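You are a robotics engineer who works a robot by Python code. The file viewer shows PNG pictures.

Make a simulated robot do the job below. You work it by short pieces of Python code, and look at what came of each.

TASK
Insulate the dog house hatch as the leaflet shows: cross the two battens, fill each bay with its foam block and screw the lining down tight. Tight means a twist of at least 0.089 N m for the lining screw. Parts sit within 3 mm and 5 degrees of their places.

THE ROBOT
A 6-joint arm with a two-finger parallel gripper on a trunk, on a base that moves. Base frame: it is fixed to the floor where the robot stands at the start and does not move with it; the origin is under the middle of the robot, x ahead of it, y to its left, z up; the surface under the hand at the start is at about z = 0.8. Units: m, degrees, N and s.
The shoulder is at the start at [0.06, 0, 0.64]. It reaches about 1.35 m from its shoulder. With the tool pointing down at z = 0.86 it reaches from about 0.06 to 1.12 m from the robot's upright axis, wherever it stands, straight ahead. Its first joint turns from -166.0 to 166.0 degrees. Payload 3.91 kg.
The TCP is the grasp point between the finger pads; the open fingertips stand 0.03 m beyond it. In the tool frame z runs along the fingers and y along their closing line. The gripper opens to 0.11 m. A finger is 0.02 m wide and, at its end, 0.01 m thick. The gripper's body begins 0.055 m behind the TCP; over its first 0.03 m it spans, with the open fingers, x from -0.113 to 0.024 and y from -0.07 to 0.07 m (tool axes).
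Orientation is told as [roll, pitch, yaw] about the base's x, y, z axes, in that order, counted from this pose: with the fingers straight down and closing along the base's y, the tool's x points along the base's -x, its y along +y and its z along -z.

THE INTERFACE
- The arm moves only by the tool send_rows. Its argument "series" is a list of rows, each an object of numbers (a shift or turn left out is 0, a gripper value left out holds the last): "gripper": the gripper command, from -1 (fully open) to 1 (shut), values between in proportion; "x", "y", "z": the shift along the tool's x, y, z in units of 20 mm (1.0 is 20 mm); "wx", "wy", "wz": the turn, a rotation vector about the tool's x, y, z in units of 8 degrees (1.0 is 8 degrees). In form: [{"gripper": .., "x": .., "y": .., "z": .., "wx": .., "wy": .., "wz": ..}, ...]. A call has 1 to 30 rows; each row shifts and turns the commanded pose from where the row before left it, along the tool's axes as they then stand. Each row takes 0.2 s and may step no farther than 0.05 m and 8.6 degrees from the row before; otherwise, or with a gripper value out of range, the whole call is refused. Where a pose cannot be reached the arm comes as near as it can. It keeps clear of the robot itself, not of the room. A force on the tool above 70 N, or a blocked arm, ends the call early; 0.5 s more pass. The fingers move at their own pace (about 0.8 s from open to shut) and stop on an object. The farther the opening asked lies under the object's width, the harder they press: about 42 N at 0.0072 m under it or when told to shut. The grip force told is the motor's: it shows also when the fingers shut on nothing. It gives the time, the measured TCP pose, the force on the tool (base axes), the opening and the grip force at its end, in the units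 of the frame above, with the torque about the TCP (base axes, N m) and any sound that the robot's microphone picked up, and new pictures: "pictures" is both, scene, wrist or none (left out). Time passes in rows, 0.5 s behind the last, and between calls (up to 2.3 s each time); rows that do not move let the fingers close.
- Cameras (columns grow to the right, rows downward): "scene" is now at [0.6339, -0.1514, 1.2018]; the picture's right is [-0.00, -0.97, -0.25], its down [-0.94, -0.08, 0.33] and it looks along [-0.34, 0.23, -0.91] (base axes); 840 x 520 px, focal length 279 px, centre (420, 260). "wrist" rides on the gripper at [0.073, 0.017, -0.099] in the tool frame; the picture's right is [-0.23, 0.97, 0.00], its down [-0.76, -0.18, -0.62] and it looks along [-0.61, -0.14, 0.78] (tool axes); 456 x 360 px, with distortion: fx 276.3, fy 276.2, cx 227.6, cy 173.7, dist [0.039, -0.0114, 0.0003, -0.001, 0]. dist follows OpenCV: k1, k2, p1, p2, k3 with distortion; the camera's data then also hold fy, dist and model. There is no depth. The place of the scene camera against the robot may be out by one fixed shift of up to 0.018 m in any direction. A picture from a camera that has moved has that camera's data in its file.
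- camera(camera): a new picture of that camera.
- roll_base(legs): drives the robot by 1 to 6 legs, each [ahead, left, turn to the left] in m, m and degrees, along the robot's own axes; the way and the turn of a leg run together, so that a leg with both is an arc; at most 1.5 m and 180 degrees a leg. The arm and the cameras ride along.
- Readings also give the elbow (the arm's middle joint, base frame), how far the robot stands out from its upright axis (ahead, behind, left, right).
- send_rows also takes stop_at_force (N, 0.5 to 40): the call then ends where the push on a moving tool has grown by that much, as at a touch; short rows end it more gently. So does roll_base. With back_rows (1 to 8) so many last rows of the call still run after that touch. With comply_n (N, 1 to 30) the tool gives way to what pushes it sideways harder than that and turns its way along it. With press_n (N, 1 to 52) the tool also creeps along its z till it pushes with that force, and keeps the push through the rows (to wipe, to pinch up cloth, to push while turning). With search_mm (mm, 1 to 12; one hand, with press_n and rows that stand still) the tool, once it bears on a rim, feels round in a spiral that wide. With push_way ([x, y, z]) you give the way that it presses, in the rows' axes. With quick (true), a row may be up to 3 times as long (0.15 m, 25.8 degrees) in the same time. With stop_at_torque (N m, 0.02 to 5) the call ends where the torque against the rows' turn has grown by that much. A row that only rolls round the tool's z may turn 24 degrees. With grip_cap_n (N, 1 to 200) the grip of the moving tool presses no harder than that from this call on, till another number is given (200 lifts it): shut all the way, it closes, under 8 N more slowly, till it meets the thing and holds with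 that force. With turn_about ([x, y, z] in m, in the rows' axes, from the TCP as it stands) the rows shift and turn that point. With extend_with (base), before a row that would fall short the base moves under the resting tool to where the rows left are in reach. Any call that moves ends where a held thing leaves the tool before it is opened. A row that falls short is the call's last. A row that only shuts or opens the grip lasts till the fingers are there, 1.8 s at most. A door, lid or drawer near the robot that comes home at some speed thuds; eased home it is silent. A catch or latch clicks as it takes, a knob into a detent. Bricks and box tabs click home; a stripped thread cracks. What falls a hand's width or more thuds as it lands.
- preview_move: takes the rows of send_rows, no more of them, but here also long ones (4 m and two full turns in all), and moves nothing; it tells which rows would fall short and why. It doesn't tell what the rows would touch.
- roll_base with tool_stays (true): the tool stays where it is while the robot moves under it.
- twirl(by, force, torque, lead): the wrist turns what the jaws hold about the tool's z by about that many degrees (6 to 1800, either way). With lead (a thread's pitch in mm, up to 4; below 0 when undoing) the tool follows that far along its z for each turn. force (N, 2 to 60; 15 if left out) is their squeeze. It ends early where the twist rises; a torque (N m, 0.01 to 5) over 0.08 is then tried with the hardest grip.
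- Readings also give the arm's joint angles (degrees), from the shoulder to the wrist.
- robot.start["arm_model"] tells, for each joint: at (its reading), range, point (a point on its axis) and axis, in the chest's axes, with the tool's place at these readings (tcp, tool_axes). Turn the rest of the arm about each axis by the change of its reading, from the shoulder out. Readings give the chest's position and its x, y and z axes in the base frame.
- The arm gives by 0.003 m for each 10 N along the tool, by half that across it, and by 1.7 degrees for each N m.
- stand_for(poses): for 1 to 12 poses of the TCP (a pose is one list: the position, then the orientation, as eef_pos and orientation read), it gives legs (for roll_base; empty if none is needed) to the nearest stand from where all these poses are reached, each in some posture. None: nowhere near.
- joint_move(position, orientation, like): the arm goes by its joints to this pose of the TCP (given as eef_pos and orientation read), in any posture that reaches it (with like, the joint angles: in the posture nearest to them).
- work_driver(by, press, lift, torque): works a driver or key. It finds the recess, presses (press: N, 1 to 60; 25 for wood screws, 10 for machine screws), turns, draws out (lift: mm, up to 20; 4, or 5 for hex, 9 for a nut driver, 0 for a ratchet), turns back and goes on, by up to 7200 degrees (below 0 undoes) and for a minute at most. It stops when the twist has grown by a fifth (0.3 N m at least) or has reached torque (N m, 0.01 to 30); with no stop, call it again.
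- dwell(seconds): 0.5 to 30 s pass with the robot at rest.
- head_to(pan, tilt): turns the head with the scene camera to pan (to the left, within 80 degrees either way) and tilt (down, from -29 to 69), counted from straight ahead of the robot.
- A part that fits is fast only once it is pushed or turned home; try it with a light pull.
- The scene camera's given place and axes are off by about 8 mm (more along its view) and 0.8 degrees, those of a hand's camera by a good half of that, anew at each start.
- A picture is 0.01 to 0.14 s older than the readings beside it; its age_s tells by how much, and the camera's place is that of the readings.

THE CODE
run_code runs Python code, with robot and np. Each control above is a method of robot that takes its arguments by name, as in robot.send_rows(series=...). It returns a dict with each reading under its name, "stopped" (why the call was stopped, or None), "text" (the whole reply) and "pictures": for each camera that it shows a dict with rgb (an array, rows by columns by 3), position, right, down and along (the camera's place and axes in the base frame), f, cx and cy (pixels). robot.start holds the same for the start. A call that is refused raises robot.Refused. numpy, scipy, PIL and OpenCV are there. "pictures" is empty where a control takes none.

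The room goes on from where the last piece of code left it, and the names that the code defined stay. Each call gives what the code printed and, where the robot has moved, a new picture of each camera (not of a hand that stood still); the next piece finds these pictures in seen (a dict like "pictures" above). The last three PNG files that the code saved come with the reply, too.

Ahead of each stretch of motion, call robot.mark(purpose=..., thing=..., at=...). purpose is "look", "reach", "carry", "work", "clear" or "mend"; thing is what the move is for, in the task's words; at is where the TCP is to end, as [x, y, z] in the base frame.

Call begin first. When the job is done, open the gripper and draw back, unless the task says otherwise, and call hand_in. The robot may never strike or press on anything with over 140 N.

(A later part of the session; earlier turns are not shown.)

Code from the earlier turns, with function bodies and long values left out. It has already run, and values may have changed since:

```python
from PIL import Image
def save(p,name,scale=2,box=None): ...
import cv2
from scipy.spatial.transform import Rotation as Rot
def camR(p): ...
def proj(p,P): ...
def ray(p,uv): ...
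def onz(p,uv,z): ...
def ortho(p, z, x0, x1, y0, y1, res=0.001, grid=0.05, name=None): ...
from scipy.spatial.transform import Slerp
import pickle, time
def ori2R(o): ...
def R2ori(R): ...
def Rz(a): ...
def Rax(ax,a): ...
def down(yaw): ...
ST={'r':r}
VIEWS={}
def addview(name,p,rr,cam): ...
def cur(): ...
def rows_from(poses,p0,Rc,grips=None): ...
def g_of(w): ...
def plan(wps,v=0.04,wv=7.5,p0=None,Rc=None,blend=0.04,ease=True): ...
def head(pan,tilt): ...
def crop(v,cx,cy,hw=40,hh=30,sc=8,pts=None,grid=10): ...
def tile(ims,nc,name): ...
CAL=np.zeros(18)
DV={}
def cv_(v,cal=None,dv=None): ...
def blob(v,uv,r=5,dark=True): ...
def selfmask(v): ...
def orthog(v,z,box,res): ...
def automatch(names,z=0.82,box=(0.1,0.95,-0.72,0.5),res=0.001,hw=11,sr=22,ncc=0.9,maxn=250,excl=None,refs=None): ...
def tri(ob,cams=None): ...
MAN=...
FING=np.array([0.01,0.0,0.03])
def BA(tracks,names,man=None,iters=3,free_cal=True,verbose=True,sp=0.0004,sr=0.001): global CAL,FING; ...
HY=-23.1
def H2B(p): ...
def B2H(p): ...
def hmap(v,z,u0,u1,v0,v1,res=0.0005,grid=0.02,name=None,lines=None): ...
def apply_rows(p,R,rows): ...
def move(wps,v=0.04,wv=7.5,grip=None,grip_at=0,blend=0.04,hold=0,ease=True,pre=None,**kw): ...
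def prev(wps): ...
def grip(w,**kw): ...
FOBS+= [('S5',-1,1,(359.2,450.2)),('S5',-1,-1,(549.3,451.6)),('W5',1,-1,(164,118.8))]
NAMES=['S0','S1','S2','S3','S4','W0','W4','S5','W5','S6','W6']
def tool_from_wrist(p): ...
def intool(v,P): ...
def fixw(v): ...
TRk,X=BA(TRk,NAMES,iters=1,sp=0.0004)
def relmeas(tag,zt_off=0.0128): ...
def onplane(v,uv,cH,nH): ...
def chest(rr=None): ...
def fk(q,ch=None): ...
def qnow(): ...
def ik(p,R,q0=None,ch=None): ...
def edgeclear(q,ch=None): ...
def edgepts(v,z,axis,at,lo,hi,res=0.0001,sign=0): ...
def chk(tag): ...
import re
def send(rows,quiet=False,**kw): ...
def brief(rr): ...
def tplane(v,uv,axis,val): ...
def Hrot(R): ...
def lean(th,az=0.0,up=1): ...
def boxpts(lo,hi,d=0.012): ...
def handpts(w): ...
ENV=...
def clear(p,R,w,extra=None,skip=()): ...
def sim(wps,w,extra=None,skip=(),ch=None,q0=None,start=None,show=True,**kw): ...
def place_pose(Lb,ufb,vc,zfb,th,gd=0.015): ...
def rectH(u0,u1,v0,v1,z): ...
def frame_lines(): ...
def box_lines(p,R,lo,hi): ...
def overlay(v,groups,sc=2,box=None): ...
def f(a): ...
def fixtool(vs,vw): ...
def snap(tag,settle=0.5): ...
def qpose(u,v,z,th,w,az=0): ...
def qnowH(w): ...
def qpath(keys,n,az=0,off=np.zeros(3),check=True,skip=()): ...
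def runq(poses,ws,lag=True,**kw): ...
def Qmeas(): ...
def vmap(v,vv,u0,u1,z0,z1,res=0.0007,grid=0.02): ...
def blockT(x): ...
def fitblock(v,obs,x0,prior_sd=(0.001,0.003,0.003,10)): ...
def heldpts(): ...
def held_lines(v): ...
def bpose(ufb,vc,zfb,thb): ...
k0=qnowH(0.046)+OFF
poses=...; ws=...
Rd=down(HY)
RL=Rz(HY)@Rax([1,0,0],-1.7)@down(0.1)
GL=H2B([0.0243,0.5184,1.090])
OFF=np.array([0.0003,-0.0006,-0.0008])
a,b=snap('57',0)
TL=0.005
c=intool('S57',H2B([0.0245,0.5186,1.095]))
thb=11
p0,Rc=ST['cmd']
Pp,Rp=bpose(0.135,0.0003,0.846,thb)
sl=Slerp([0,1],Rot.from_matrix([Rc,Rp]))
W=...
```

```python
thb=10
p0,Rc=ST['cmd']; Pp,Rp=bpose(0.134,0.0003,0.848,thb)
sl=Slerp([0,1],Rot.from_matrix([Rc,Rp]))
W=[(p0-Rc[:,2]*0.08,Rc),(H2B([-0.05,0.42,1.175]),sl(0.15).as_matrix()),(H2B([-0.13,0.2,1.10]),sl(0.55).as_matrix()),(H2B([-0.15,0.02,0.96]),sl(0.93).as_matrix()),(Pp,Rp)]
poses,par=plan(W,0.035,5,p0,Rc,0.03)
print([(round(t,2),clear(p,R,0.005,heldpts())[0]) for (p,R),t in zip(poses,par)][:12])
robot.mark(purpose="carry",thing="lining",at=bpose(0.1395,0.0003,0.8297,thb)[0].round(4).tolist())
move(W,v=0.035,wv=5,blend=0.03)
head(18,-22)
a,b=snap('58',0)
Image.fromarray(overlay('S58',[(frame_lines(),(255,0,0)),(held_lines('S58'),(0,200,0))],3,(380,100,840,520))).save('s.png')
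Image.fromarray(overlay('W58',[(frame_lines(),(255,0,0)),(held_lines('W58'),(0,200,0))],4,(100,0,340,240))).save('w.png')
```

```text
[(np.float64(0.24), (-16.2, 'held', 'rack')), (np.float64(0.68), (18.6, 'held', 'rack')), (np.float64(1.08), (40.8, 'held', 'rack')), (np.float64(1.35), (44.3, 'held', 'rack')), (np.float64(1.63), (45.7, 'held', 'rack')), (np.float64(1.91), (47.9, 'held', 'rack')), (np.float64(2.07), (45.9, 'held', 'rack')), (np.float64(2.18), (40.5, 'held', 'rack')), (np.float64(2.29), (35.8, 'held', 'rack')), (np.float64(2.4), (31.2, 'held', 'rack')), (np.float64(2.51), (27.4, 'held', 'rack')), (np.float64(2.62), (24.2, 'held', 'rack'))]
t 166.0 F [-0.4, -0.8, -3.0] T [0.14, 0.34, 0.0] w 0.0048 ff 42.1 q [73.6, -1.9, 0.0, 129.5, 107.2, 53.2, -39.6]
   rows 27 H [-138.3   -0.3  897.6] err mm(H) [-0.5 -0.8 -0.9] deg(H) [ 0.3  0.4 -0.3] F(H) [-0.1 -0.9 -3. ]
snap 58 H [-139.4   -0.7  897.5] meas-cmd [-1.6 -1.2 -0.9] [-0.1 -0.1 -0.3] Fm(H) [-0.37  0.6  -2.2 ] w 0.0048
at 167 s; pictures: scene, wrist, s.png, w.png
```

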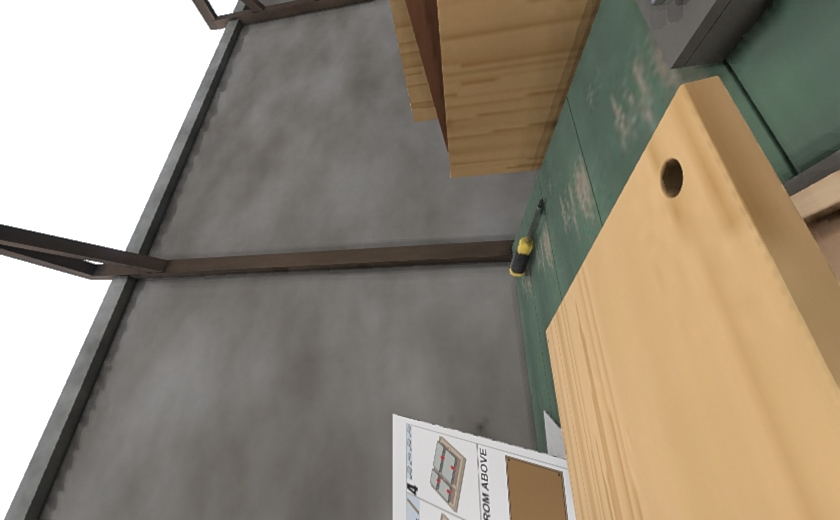

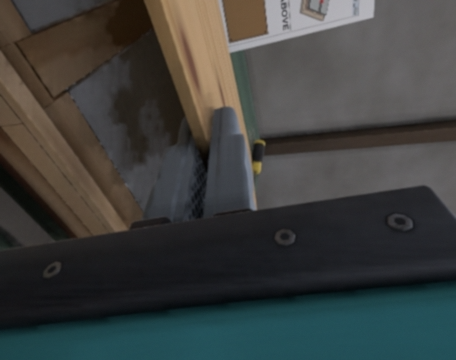

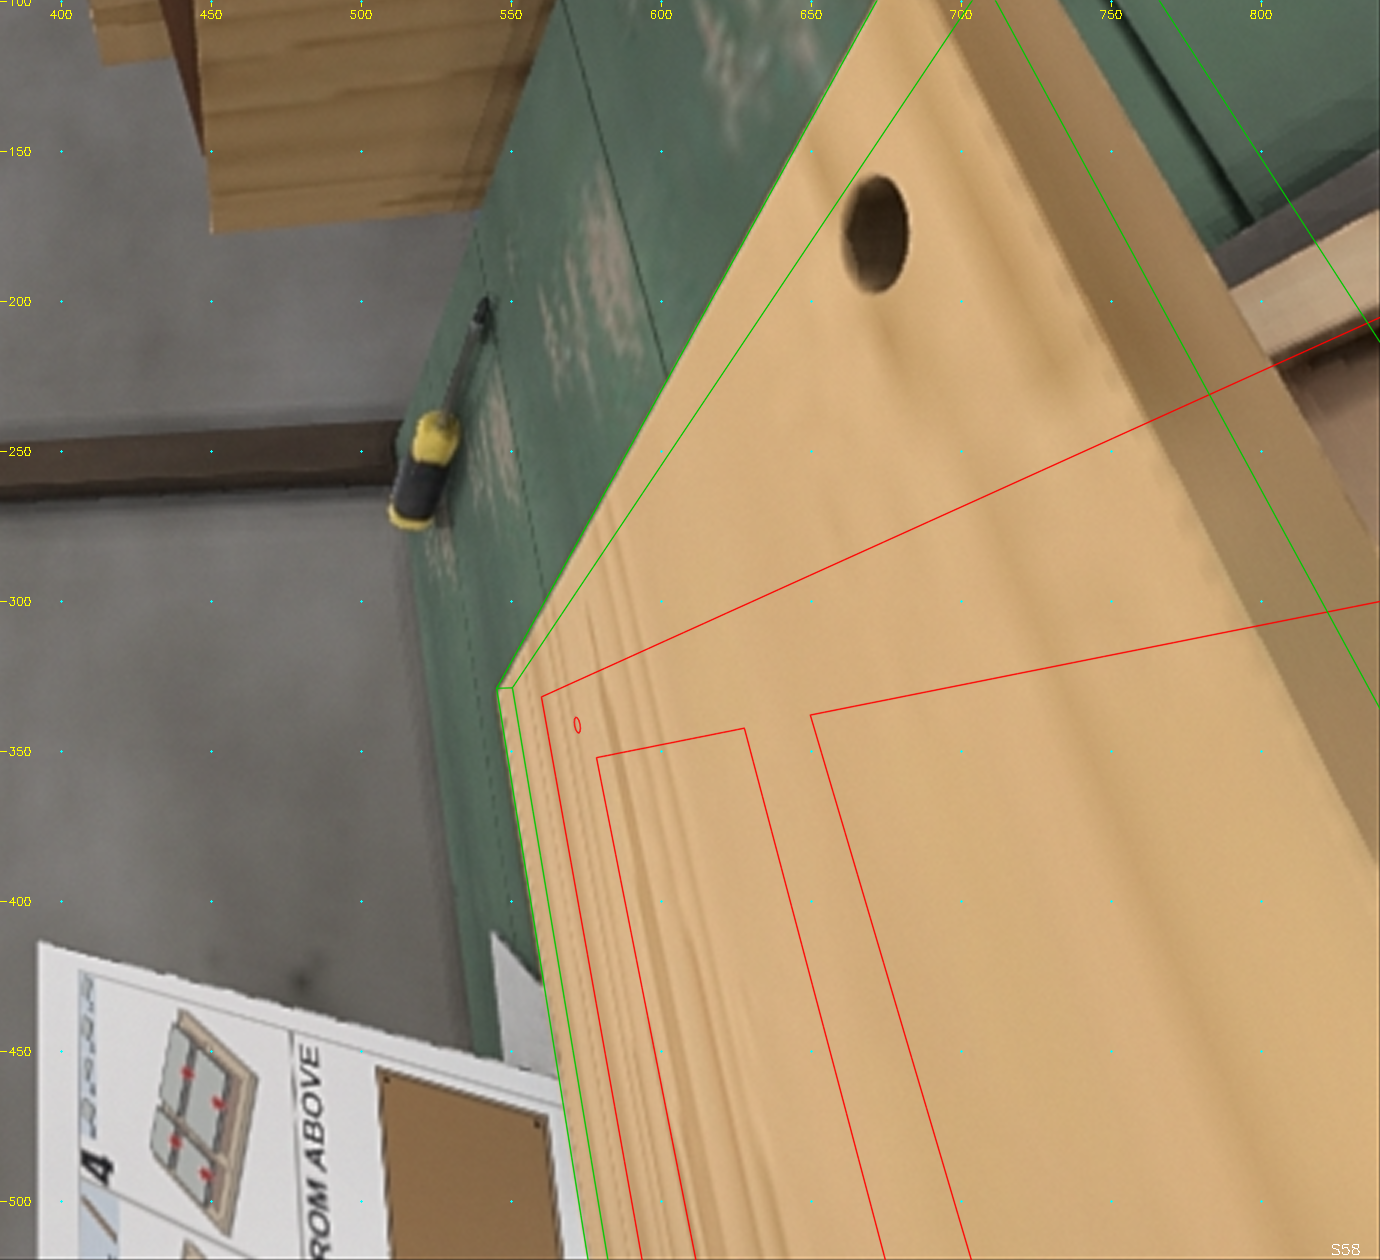

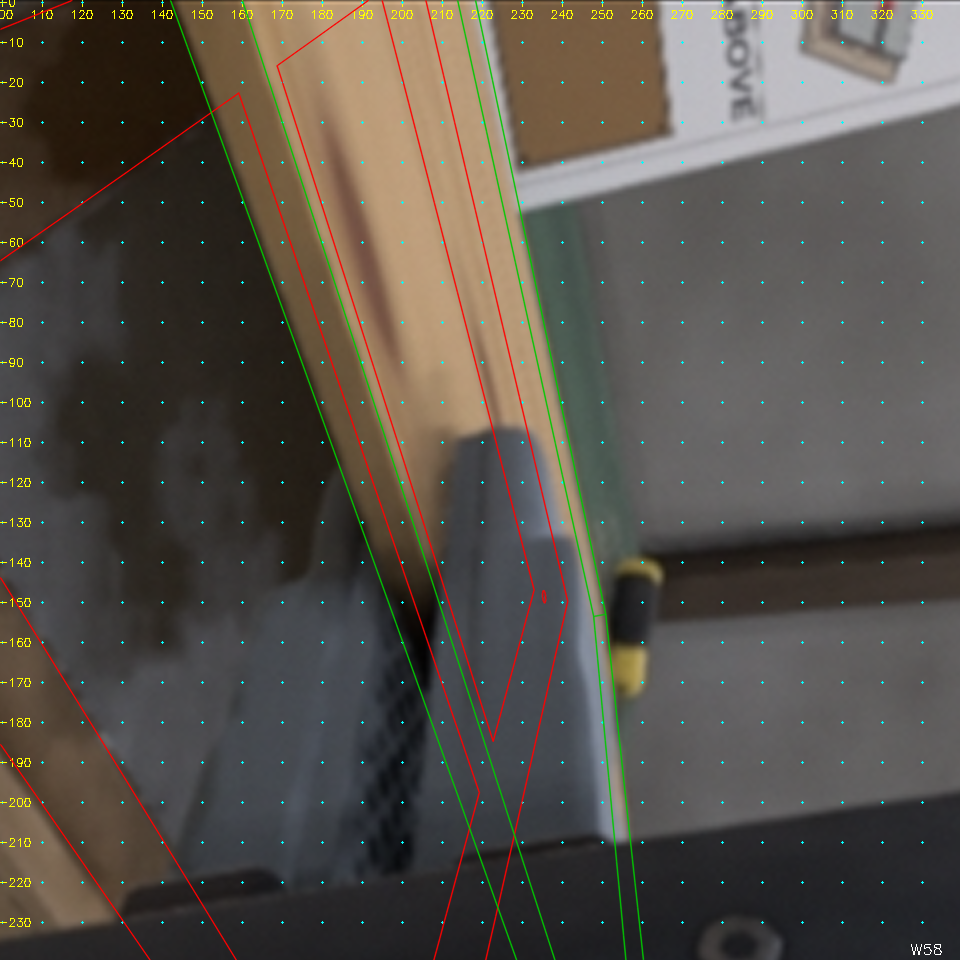

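```python
head(-9,-22)
a,b=snap('59',0)
Image.fromarray(overlay('S59',[(frame_lines(),(255,0,0)),(held_lines('S59'),(0,200,0))],2,(0,0,840,520))).save('s.png')
tile([crop('S58',700,90,40,30,8),crop('S58',550,335,20,30,8),crop('S58',672,178,25,30,8)],3,'t.png')
```

```text
snap 59 H [-139.4   -0.6  897.6] meas-cmd [-1.6 -1.1 -0.8] [-0.1 -0.1 -0.3] Fm(H) [-0.12 -0.49 -4.1 ] w 0.0048
at 169 s; pictures: scene, wrist, s.png, t.png
```

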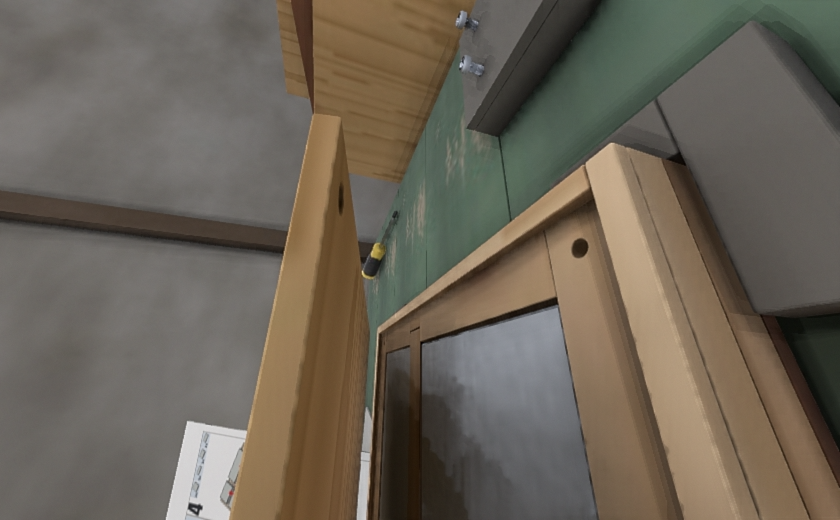

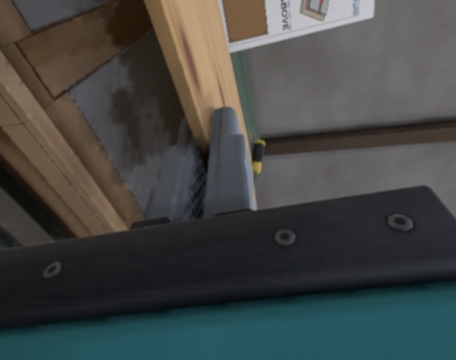

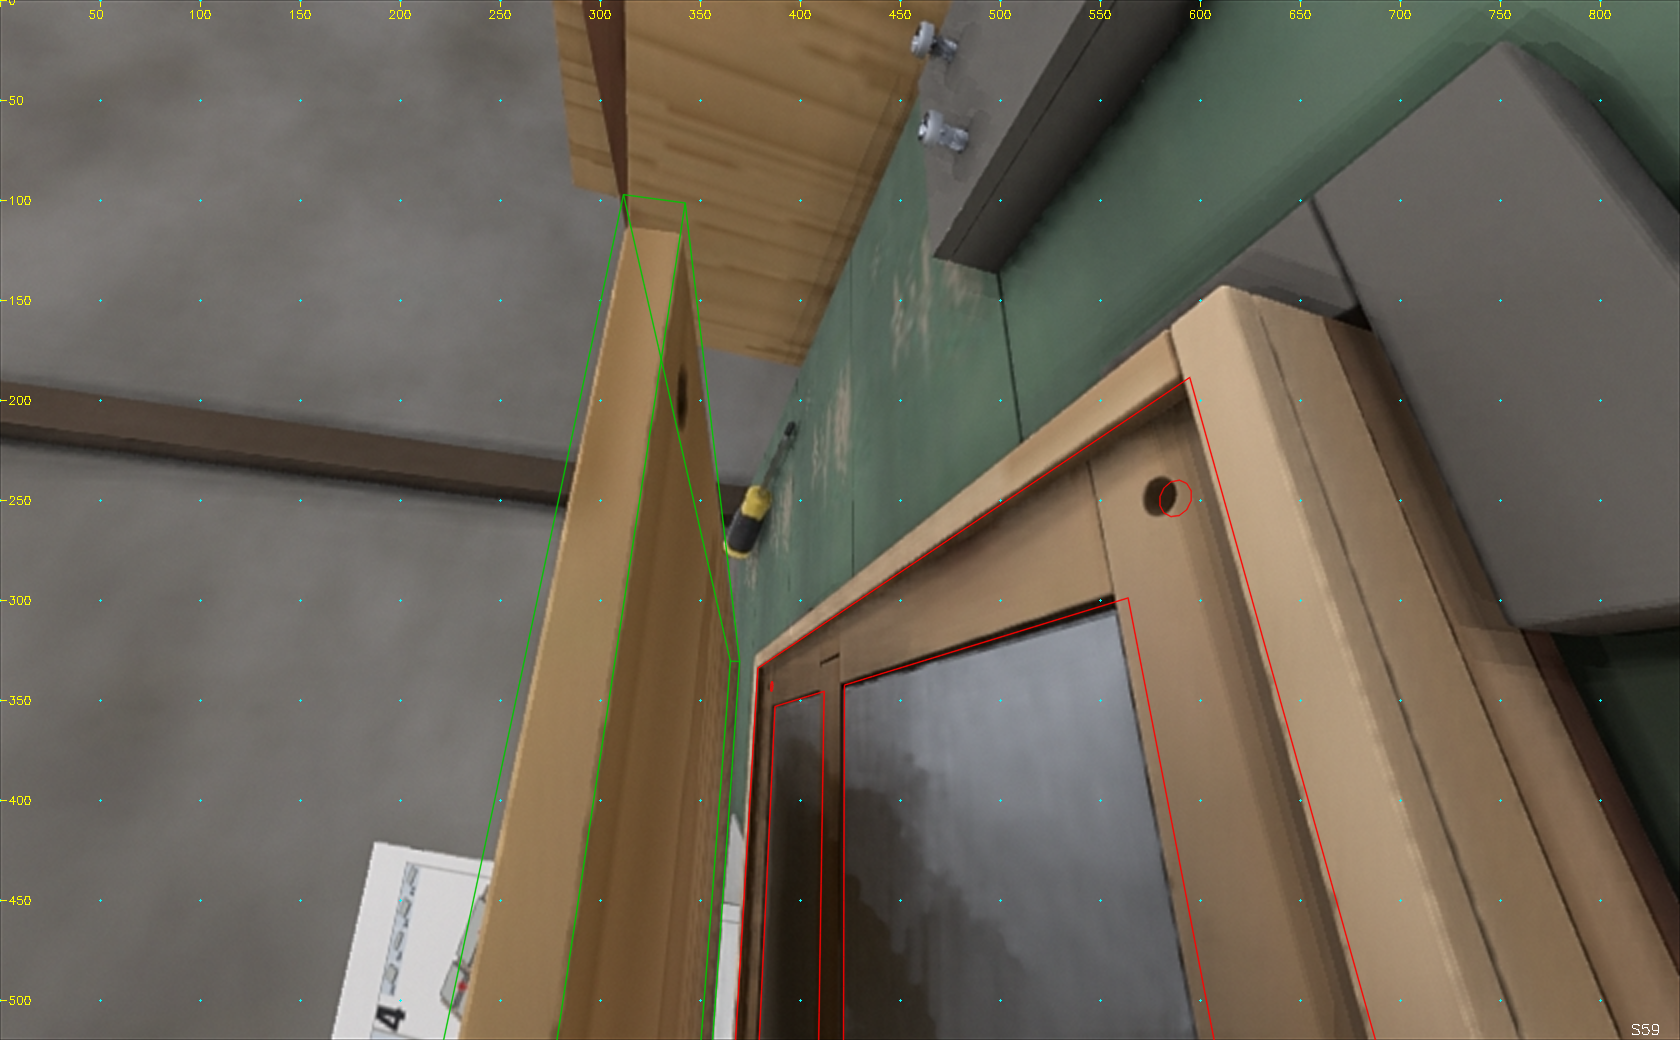

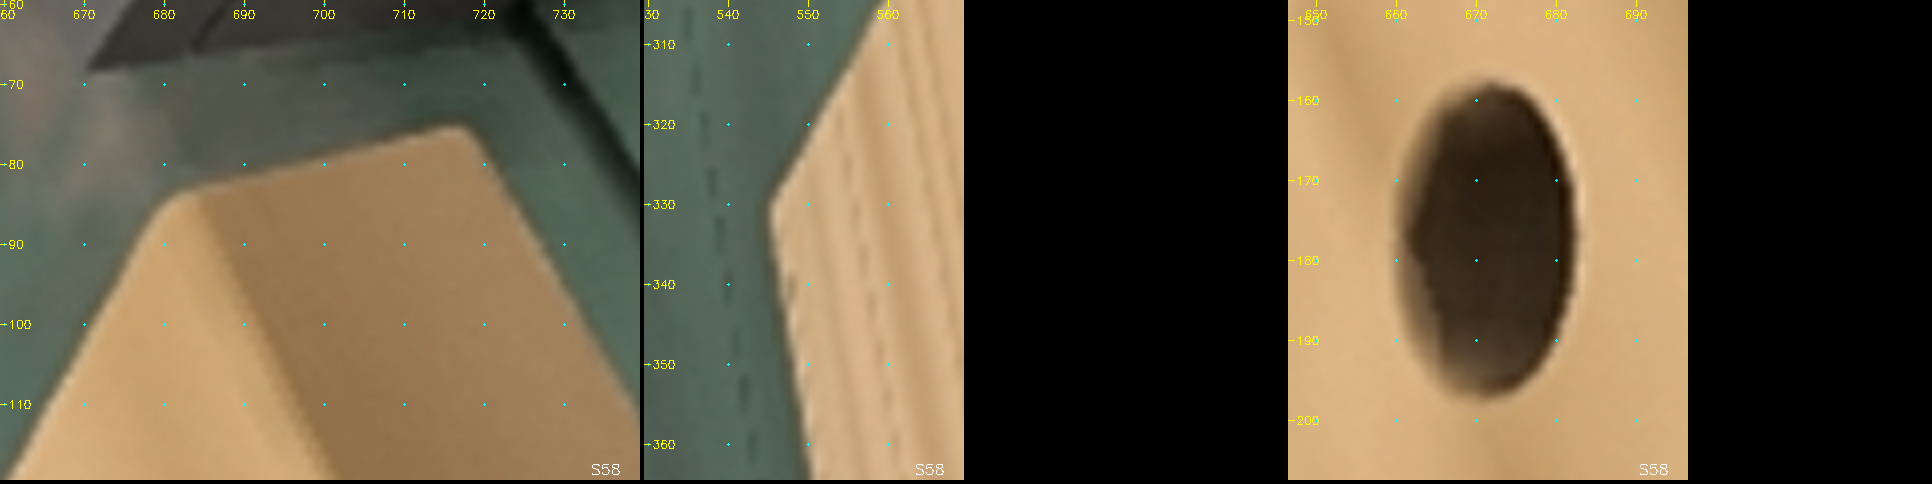

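```python
ims=[]; FC=[]
for n in ('S11','S14','S9','S18','S24','S26','S40','S43','S44','S56'):
    V=VIEWS[n]; c=cv_(n)
    for sy in(1,-1):
        uv=proj(c,V['tp']+V['tR']@np.array([-FING[0],sy*(V['w']/2+FING[1]),FING[2]]))[0]; FC.append((n,sy,uv)); ims.append(crop(n,*uv,12,12,12,[uv],grid=5))
tile(ims,6,'t.png')
HOL={'hFR':(0.1305,-0.1803),'hFL':(0.1305,0.1809),'hNL':(-0.1305,0.1809),'hNR':(-0.1305,-0.1803)}
ims=[];HO=[]
for n in VIEWS:
    if n in('S6b','W6b','S13','S48','S49','S58','W58','W59','S46'): continue
    c=cv_(n); H_,W_=c['rgb'].shape[:2]
    for k,(a_,b_) in HOL.items():
        P=H2B([a_,b_,0.830]); uv=proj(c,P)[0]; d=P-c['position']; dist=np.linalg.norm(d)
        if not(10<uv[0]<W_-10 and 10<uv[1]<H_-10) or -d[2]/dist<0.33 or dist>0.5: continue
        # rectified patch
        im=hmap(n,0.830,a_-0.007,a_+0.007,b_-0.007,b_+0.007,0.0001,None); g=im.astype(float).mean(2)[:120]
        col=im[:120].reshape(-1,3).astype(float); med=np.median(col,0)
        if not(med[0]>med[2]+15 and med[0]>70): continue
        gs=cv2.GaussianBlur(g,(0,0),2); bg=np.median(gs); 
        if gs[40:100,40:100].min()>0.5*bg: continue
        m=(gs<bg-0.3*(bg-gs[40:100,40:100].min())).astype(np.uint8); nl,lab,st,ce=cv2.connectedComponentsWithStats(m)
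        iy,ix=np.unravel_index(gs[40:100,40:100].argmin(),(60,60)); j=lab[iy+40,ix+40]
        if not 900<st[j,4]<4200: continue
        cx_,cy_=ce[j]; Pm=[a_+0.007-cy_*1e-4,b_+0.007-cx_*1e-4,0.83]; HO.append((k,n,proj(c,H2B(Pm))[0]))
        cv2.circle(im,(int(cx_),int(cy_)),25,(255,0,0),1); cv2.putText(im,k+str(len(HO)-1),(2,12),0,0.4,(255,255,255),1); ims.append(im)
tile(ims,12,'s.png'); print(len(HO))
```

```text
44
at 169 s; pictures: t.png, s.png
```

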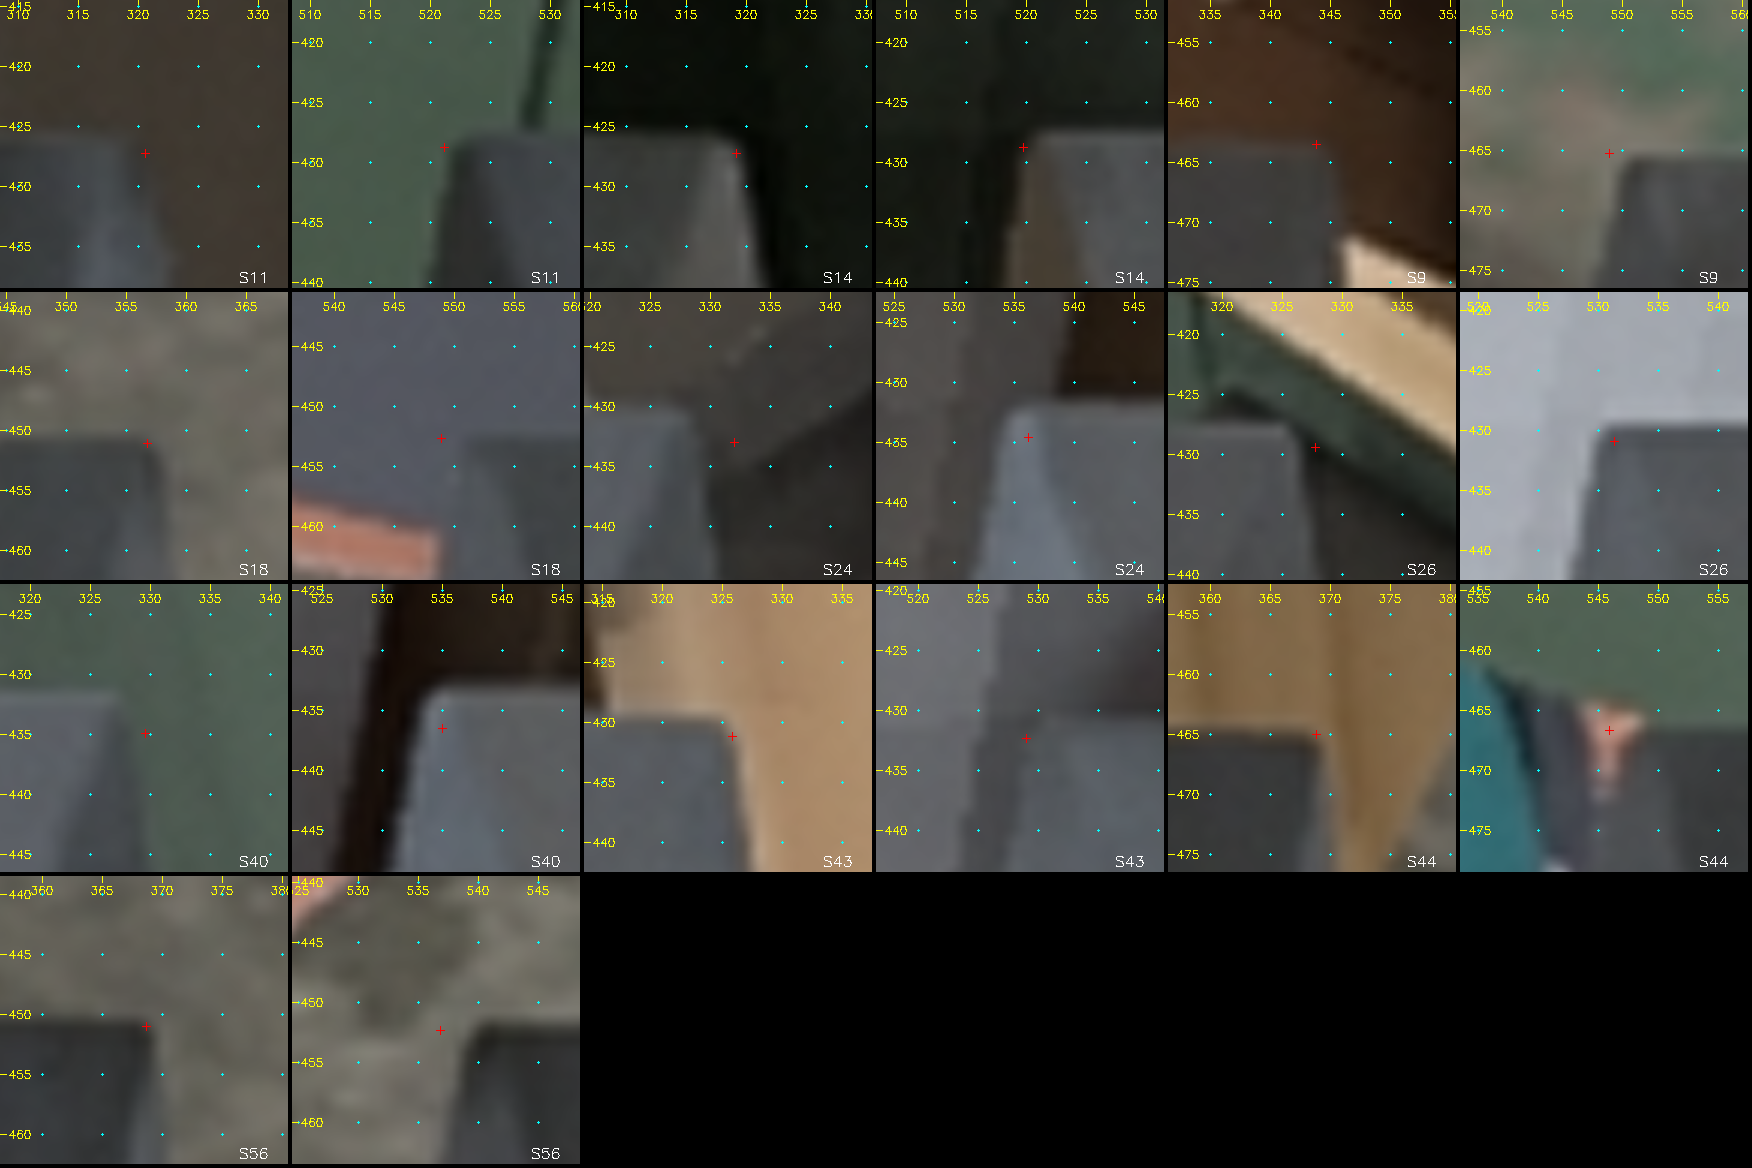

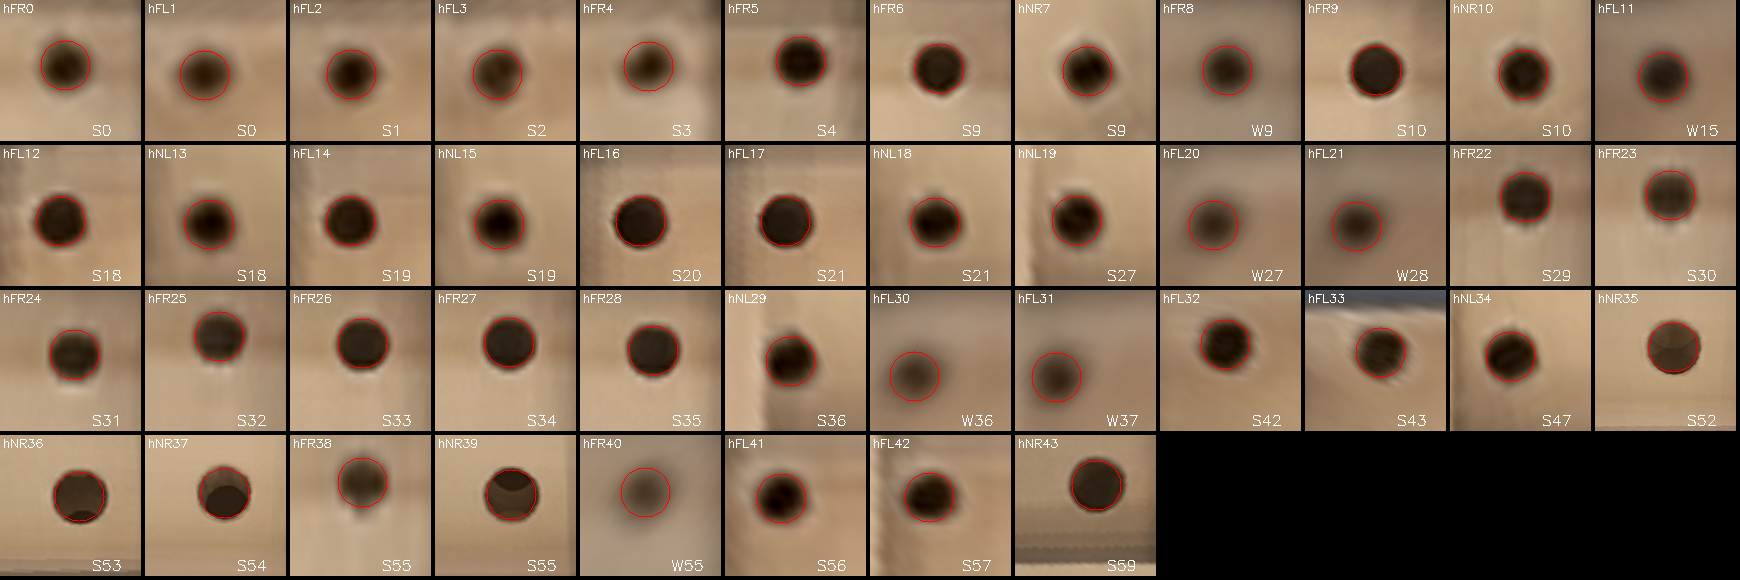

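```python
FOBS+=[('S11',-1,1,(319,425.3)),('S11',-1,-1,(521.7,427.3)),('S14',-1,1,(319.3,425.3)),('S14',-1,-1,(519.8,427.2)),('S9',-1,1,(344.2,463.8)),('S9',-1,-1,(550,465.3)),('S18',-1,1,(357.5,450.6)),('S18',-1,-1,(551,452)),
('S24',-1,1,(328.3,429.8)),('S24',-1,-1,(534.6,431.2)),('S26',-1,1,(326,427.4)),('S26',-1,-1,(530,429.3)),('S40',-1,1,(327.5,431.2)),('S40',-1,-1,(533.6,433)),('S43',-1,1,(326,429.3)),('S43',-1,-1,(528,430.5)),('S44',-1,1,(369.5,464.4)),('S56',-1,1,(369.2,450.2)),('S56',-1,-1,(539.4,451.6))]
def num(n): return int(re.match(r'[SW](\d+)',n).group(1))
HM={}
for k,n,uv in HO:
    if 25<=num(n)<=31 and k in('hFR',): continue
    ep='A' if num(n)<25 else ('B' if num(n)>=32 else 'M'+k)
    HM.setdefault(k+ep,{})[n]=uv
for k in('hNL','hNR'): HM[k+'A'].update(MAN[k])
MAN2={k:v for k,v in MAN.items() if k[0]!='h'}; MAN2.update({k:v for k,v in HM.items() if len(v)>1})
NAMES2=sorted({n for v in MAN2.values() for n in v}|{f[0] for f in FOBS}|set(NAMES),key=num)
print(len(NAMES2)); CALold=CAL.copy(); t0=time.time()
TRk2,X=BA(TRk,NAMES2,man=MAN2,iters=1,sp=0.0003,sr=0.0008,verbose=False); print(time.time()-t0)
print((CALold*1000).round(1)); print((CAL*1000).round(1),FING)
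for k,o in HM.items():
    if len(o)>1:
        P=tri(o); print(k,(B2H(P)*1000).round(1),len(o),np.abs([proj(cv_(n),P)[0]-u for n,u in o.items()]).max().round(1))
print('max dv',np.abs([DV[n] for n in NAMES2]).max(0)*1000)
```

```text
45
32.74777817726135
[ 0.9  9.6  3.1  0.2 -6.6 -8.3 -0.4  0.2  1.4  3.1  7.2  4.   2.3  1.6  5.1  8.4  2.7  2.6]
[ 1.   8.8  3.3  0.1 -6.9 -8.2 -0.   0.2  0.1  3.3  7.6  3.3  4.   1.9  6.1  8.5  2.7  2.1] [0.0095 0.0007 0.0296]
hFRA [ 130.8 -180.2  830. ] 6 0.1
hFLA [129.8 181.8 830.1] 8 0.2
hNRA [-131.6 -180.7  829.8] 4 0.1
hNLA [-131.8  181.4  830.4] 5 0.1
hFLMhFL [130.7 181.4 829.6] 2 0.0
hFRB [ 131.6 -180.1  830.2] 6 0.1
hNLB [-129.6  182.5  831.2] 2 0.0
hFLB [130.9 181.6 829.8] 6 0.4
hNRB [-130.3 -180.6  829.9] 5 0.0
max dv [0.2527 0.2724 0.2693 0.6051 0.634  0.7632]
at 169 s; pictures: none, as the robot has not moved
```

```python
print('DV59',DV['S59']*1000); DV['S58']=DV['S59'].copy()
V=VIEWS['S59']
for k,o in {'near top':{'S58':(682,83),'S59':(313.3,113.3)},'near bot':{'S58':(718.7,74.5),'S59':(340,116)}}.items():
    P=tri(o); print(k,(B2H(P)*1000).round(2),(intool('S59',P)*1000).round(2),{n:(proj(cv_(n),P)[0]-u).round(1) for n,u in o.items()})
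Pn=tri({'S58':(682,83),'S59':(313.3,113.3)}); yt=intool('S59',Pn)[1]
def tplane2(v,uv,axis,val,ref='S59'):
    c=cv_(v); V=VIEWS[ref]; o=intool(ref,c['position']); d=ray(c,uv)@V['tR']; t=(val-o[axis])/d[:,axis]; return o+d*t[:,None]
hp=tplane2('S58',[[671.3,157.5],[671.3,197.2],[660,177.5],[682.5,177]],1,yt); print('hole',hp*1000, 'centre',hp.mean(0)*1000, B2H(V['tp']+V['tR']@hp.mean(0))*1000)
fp=tplane2('S58',[[545,330]],2,intool('S59',Pn)[2]+0.2815); print('far corner',fp*1000,B2H(V['tp']+fp@V['tR'].T)*1000)
tile([crop('S59',590,185,30,30,8),crop('S59',378,335,30,30,8),crop('S59',325,118,30,30,8),crop('S54',765,215,50,40,5),crop('S18',590,85,20,20,12),crop('S9',620,255,20,20,12)],3,'t.png')
ims=[]
for n,zz in (('S54',0.836),('S55',0.836),('S59',0.836)): ims.append(hmap(n,zz,-0.155,-0.12,-0.205,-0.17,0.00008,0.005))
for n,zz in (('S35',0.836),('S9',0.836),('S10',0.836)): ims.append(hmap(n,zz,0.12,0.155,-0.205,-0.17,0.00008,0.005))
tile(ims,3,'s.png')
```

```text
DV59 [-0.0861  0.0992 -0.1261  0.0902  0.0707 -0.0059]
near top [-143.07 -190.27  900.26] [-189.66    1.79   -3.05] {'S58': array([-0.1,  0.6]), 'S59': array([ 0. , -0.5])}
near bot [-143.86 -190.29  895.8 ] [-189.69   -2.74   -3.06] {'S58': array([ 0. , -0.1]), 'S59': array([-0. ,  0.1])}
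hole [[-182.4398    1.7946    5.4572]
 [-176.8706    1.7946    9.3503]
 [-181.8681    1.7946   10.2993]
 [-177.8262    1.7946    4.8139]] centre [-179.7512    1.7946    7.4802] [-132.6487 -180.4119  898.4333]
far corner [[-189.5549    1.2549  278.4492]] [[ 134.1372 -191.695   851.3313]]
at 169 s; pictures: t.png, s.png
```

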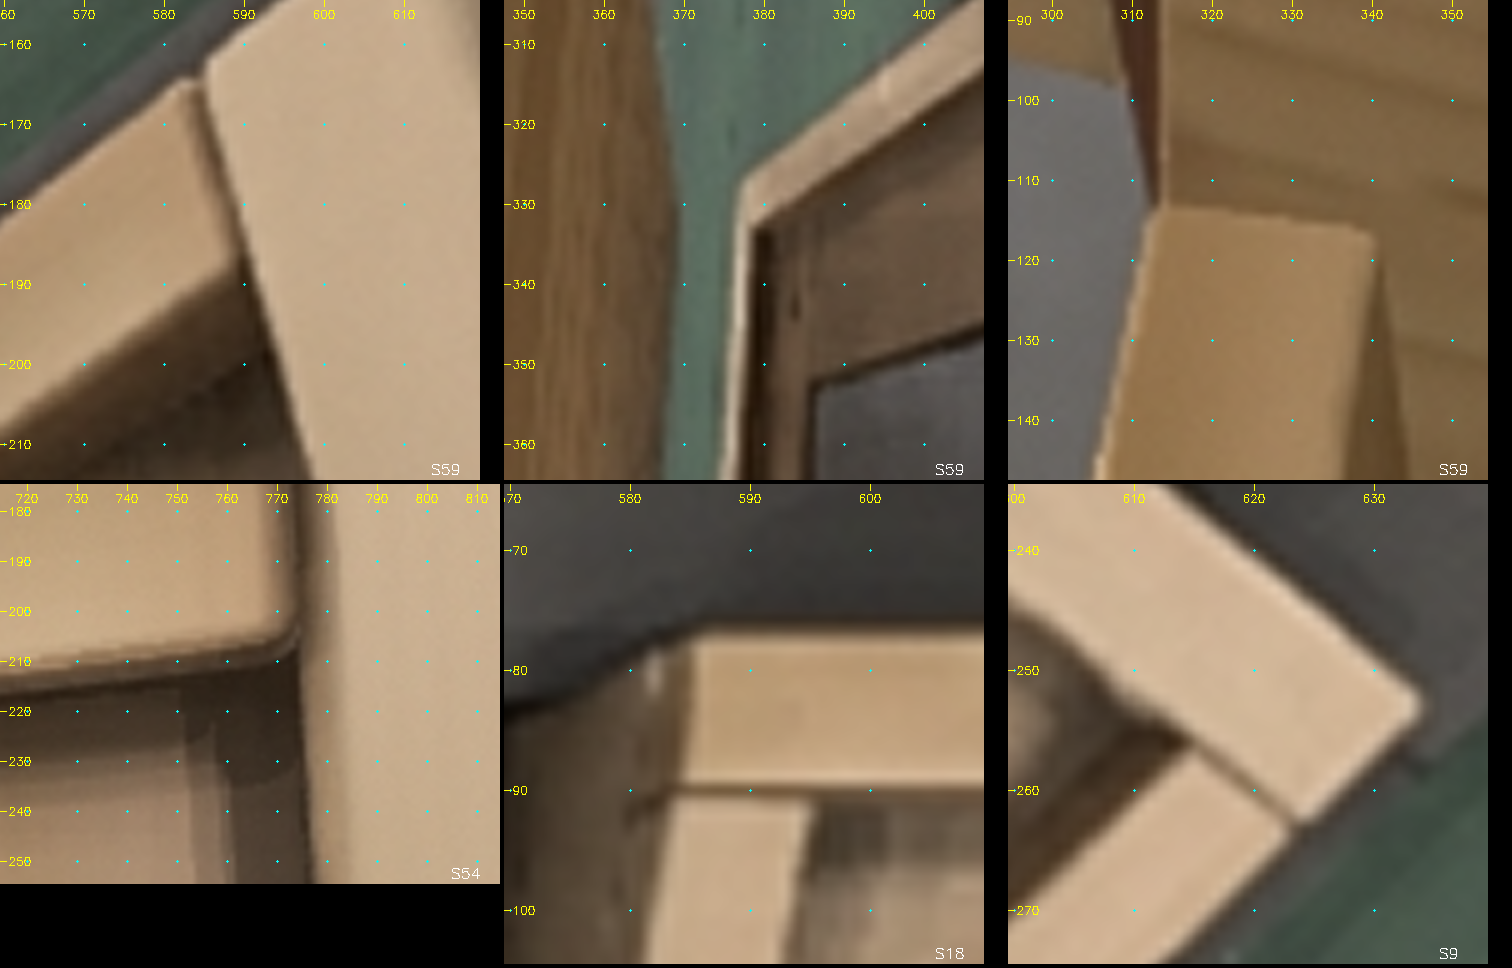

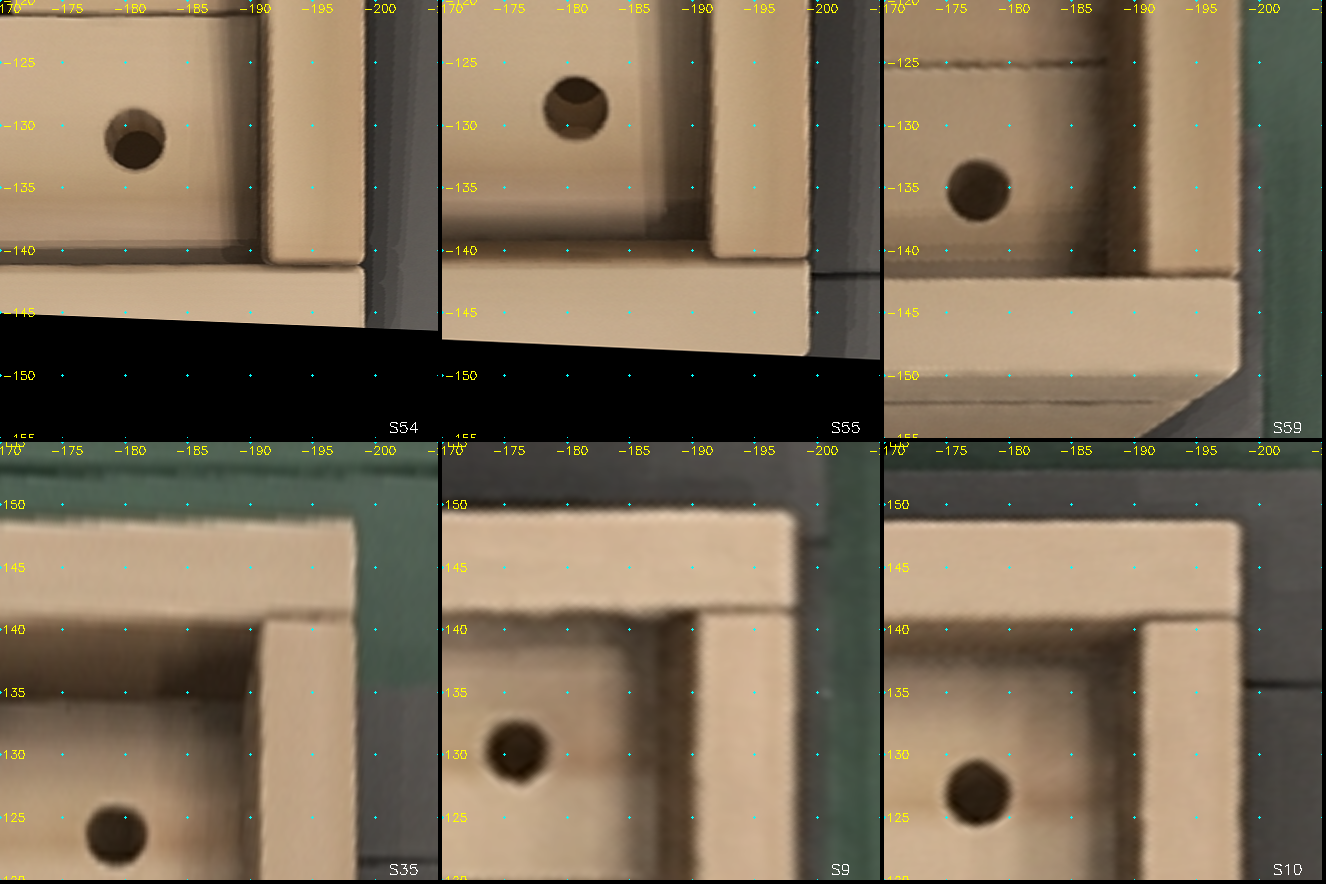

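```python
p0,Rc=ST['cmd']; Rn=Rz(0.39)@Rc
print('T before',(np.array(ST['r']['wrist_torque'])@Rz(HY)).round(2))
move([(p0+Rz(HY)@[0.002,-0.0002,-0.0085],Rn)],v=0.005)
a,b=snap('60'); print('T',(np.array(ST['r']['wrist_torque'])@Rz(HY)).round(2))
CL=np.array([[-0.18966,-0.0029,-0.00305],[-0.18955,-0.0034,0.27845],[0.1915,-0.0034,0.27845]])
def lin(tag):
    V=VIEWS['S'+tag]; V0=VIEWS['S59']
    # the camera keeps its place on the hand, so go by the camera's own axes
    P0=V0['tp']+CL@V0['tR'].T; c0=cv_('S59'); c=cv_('S'+tag)
    return B2H(c['position']+((P0-c0['position'])@camR(c0).T)@camR(c))*1000
print(lin('60').round(1))
tile([crop('S60',375,335,30,30,10),overlay('S60',[(frame_lines(),(255,0,0))],3,(480,130,680,330))],2,'t.png')
```

```text
T before [ 0.04  0.4  -0.03]
t 169.7 F [-0.1, 0.3, -3.7] T [0.15, 0.4, 0.01] w 0.0048 ff 42.2 q [73.5, -1.0, 0.0, 129.8, 108.6, 54.3, -41.7]
   rows 3 H [-136.     1.1  890. ] err mm(H) [-0.3  0.8  0. ] deg(H) [ 0.   -0.3  -0.19] F(H) [-0.2  0.2 -3.7]
snap 60 H [-135.8    0.2  889.7] meas-cmd [ 0.  -0.1 -0.3] [ 0.   -0.3  -0.19] Fm(H) [-0.15  0.01 -2.92] w 0.0048
T [0.02 0.37 0.02]
[[-138.4 -189.6  887.7]
 [ 139.  -188.6  840. ]
 [ 137.8  192.4  839.4]]
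at 170 s; pictures: scene, wrist, t.png
```

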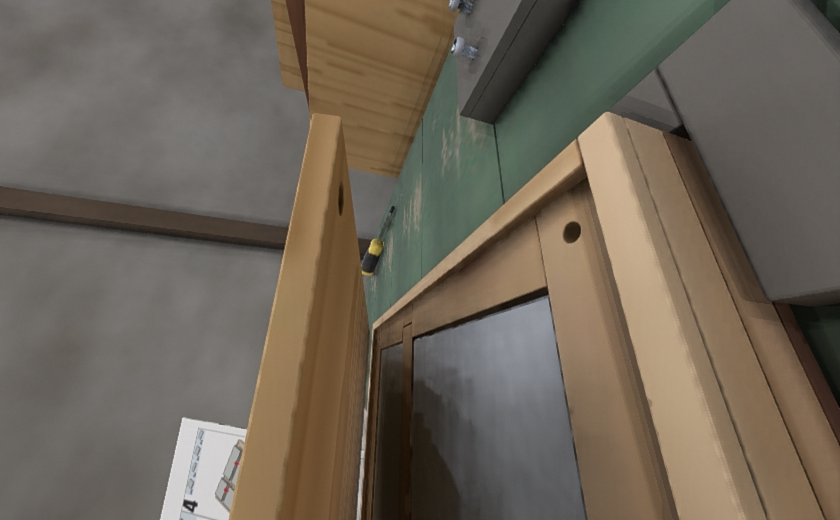

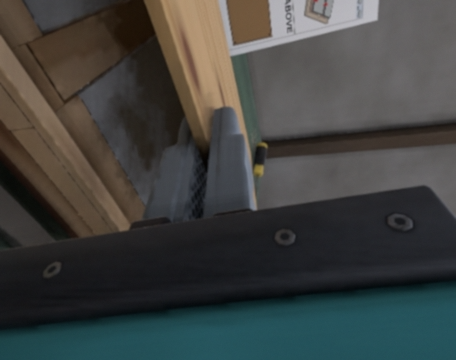

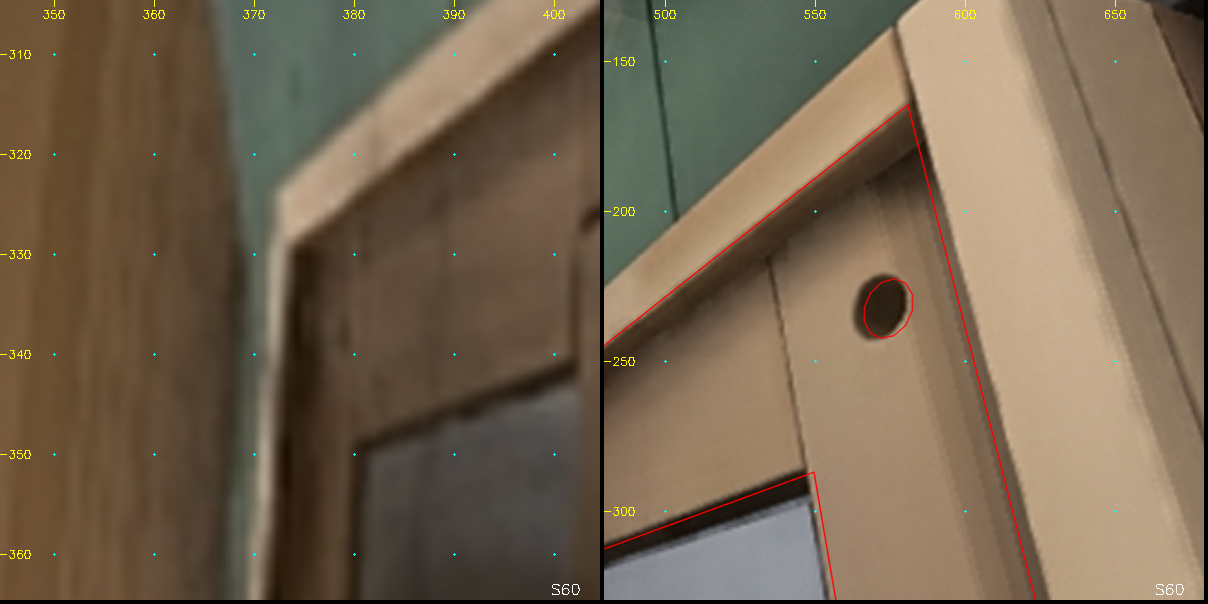

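```python
def gap(tag,rimpx,linpx=(369.3,330.3)):
    n='S'+tag; L_=lin(tag)
    print('rim corner',(onplane(n,[rimpx],[0.1424,0,0],np.array([1.,0,0]))*1000).round(1),'lining corner',(onplane(n,[linpx],[L_[1,0]/1000,0,0],np.array([1.,0,0]))*1000).round(1))
gap('60',(373.6,329.4)); gap('59',(378.3,332.6))
print('near rim',B2H(onz(cv_('S60'),[[581,164.5],[530,206],[480,246]],0.835))*1000,'hole',B2H(onz(cv_('S60'),[blob('S60',(572,232),13)],0.830))*1000)
```

```text
rim corner [[ 142.4 -191.2  834.7]] lining corner [[ 139.  -189.6  839.9]]
rim corner [[ 142.4 -191.9  834.9]] lining corner [[ 133.3 -192.6  846.7]]
near rim [[-140.5237 -191.8324  835.    ]
 [-122.9148 -191.5018  835.    ]
 [ -94.8122 -191.2374  835.    ]] hole [[-130.1907 -180.6338  830.    ]]
at 170 s; pictures: none, as the robot has not moved
```

```python
p0,Rc=ST['cmd']
move([(p0+Rz(HY)@[-0.0003,-0.001,-0.003],Rc),(p0+Rz(HY)@[-0.0005,-0.001,-0.012],Rc)],v=0.004,blend=0.001,stop_at_force=3)
a,b=snap('61'); print('T',(np.array(ST['r']['wrist_torque'])@Rz(HY)).round(2))
print(lin('61').round(1))
tile([crop('S61',375,335,30,30,10),crop('S61',365,480,30,30,10),overlay('S61',[(frame_lines(),(255,0,0))],3,(480,100,680,300))],3,'t.png')
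```

```text
t 171.6 F [-0.5, 0.4, -0.8] T [0.05, -0.25, -0.18] w 0.0048 ff 42.0 q [73.6, 0.0, 0.0, 130.7, 110.5, 55.8, -43.7]
   rows 5 H [-136.3    0.4  877.6] err mm(H) [ 0.   1.  -0.4] deg(H) [ 0.51 -1.3  -0.3 ] F(H) [-0.6  0.2 -0.8]
snap 61 H [-136.4   -0.5  877.5] meas-cmd [-0.1  0.2 -0.4] [ 0.51 -1.2  -0.3 ] Fm(H) [-0.6  -0.39 -0.95] w 0.0048
T [ 0.25 -0.11 -0.09]
[[-139.1 -190.   873.7]
 [ 139.  -188.7  830.4]
 [ 137.8  192.3  833.2]]
at 172 s; pictures: scene, wrist, t.png
```

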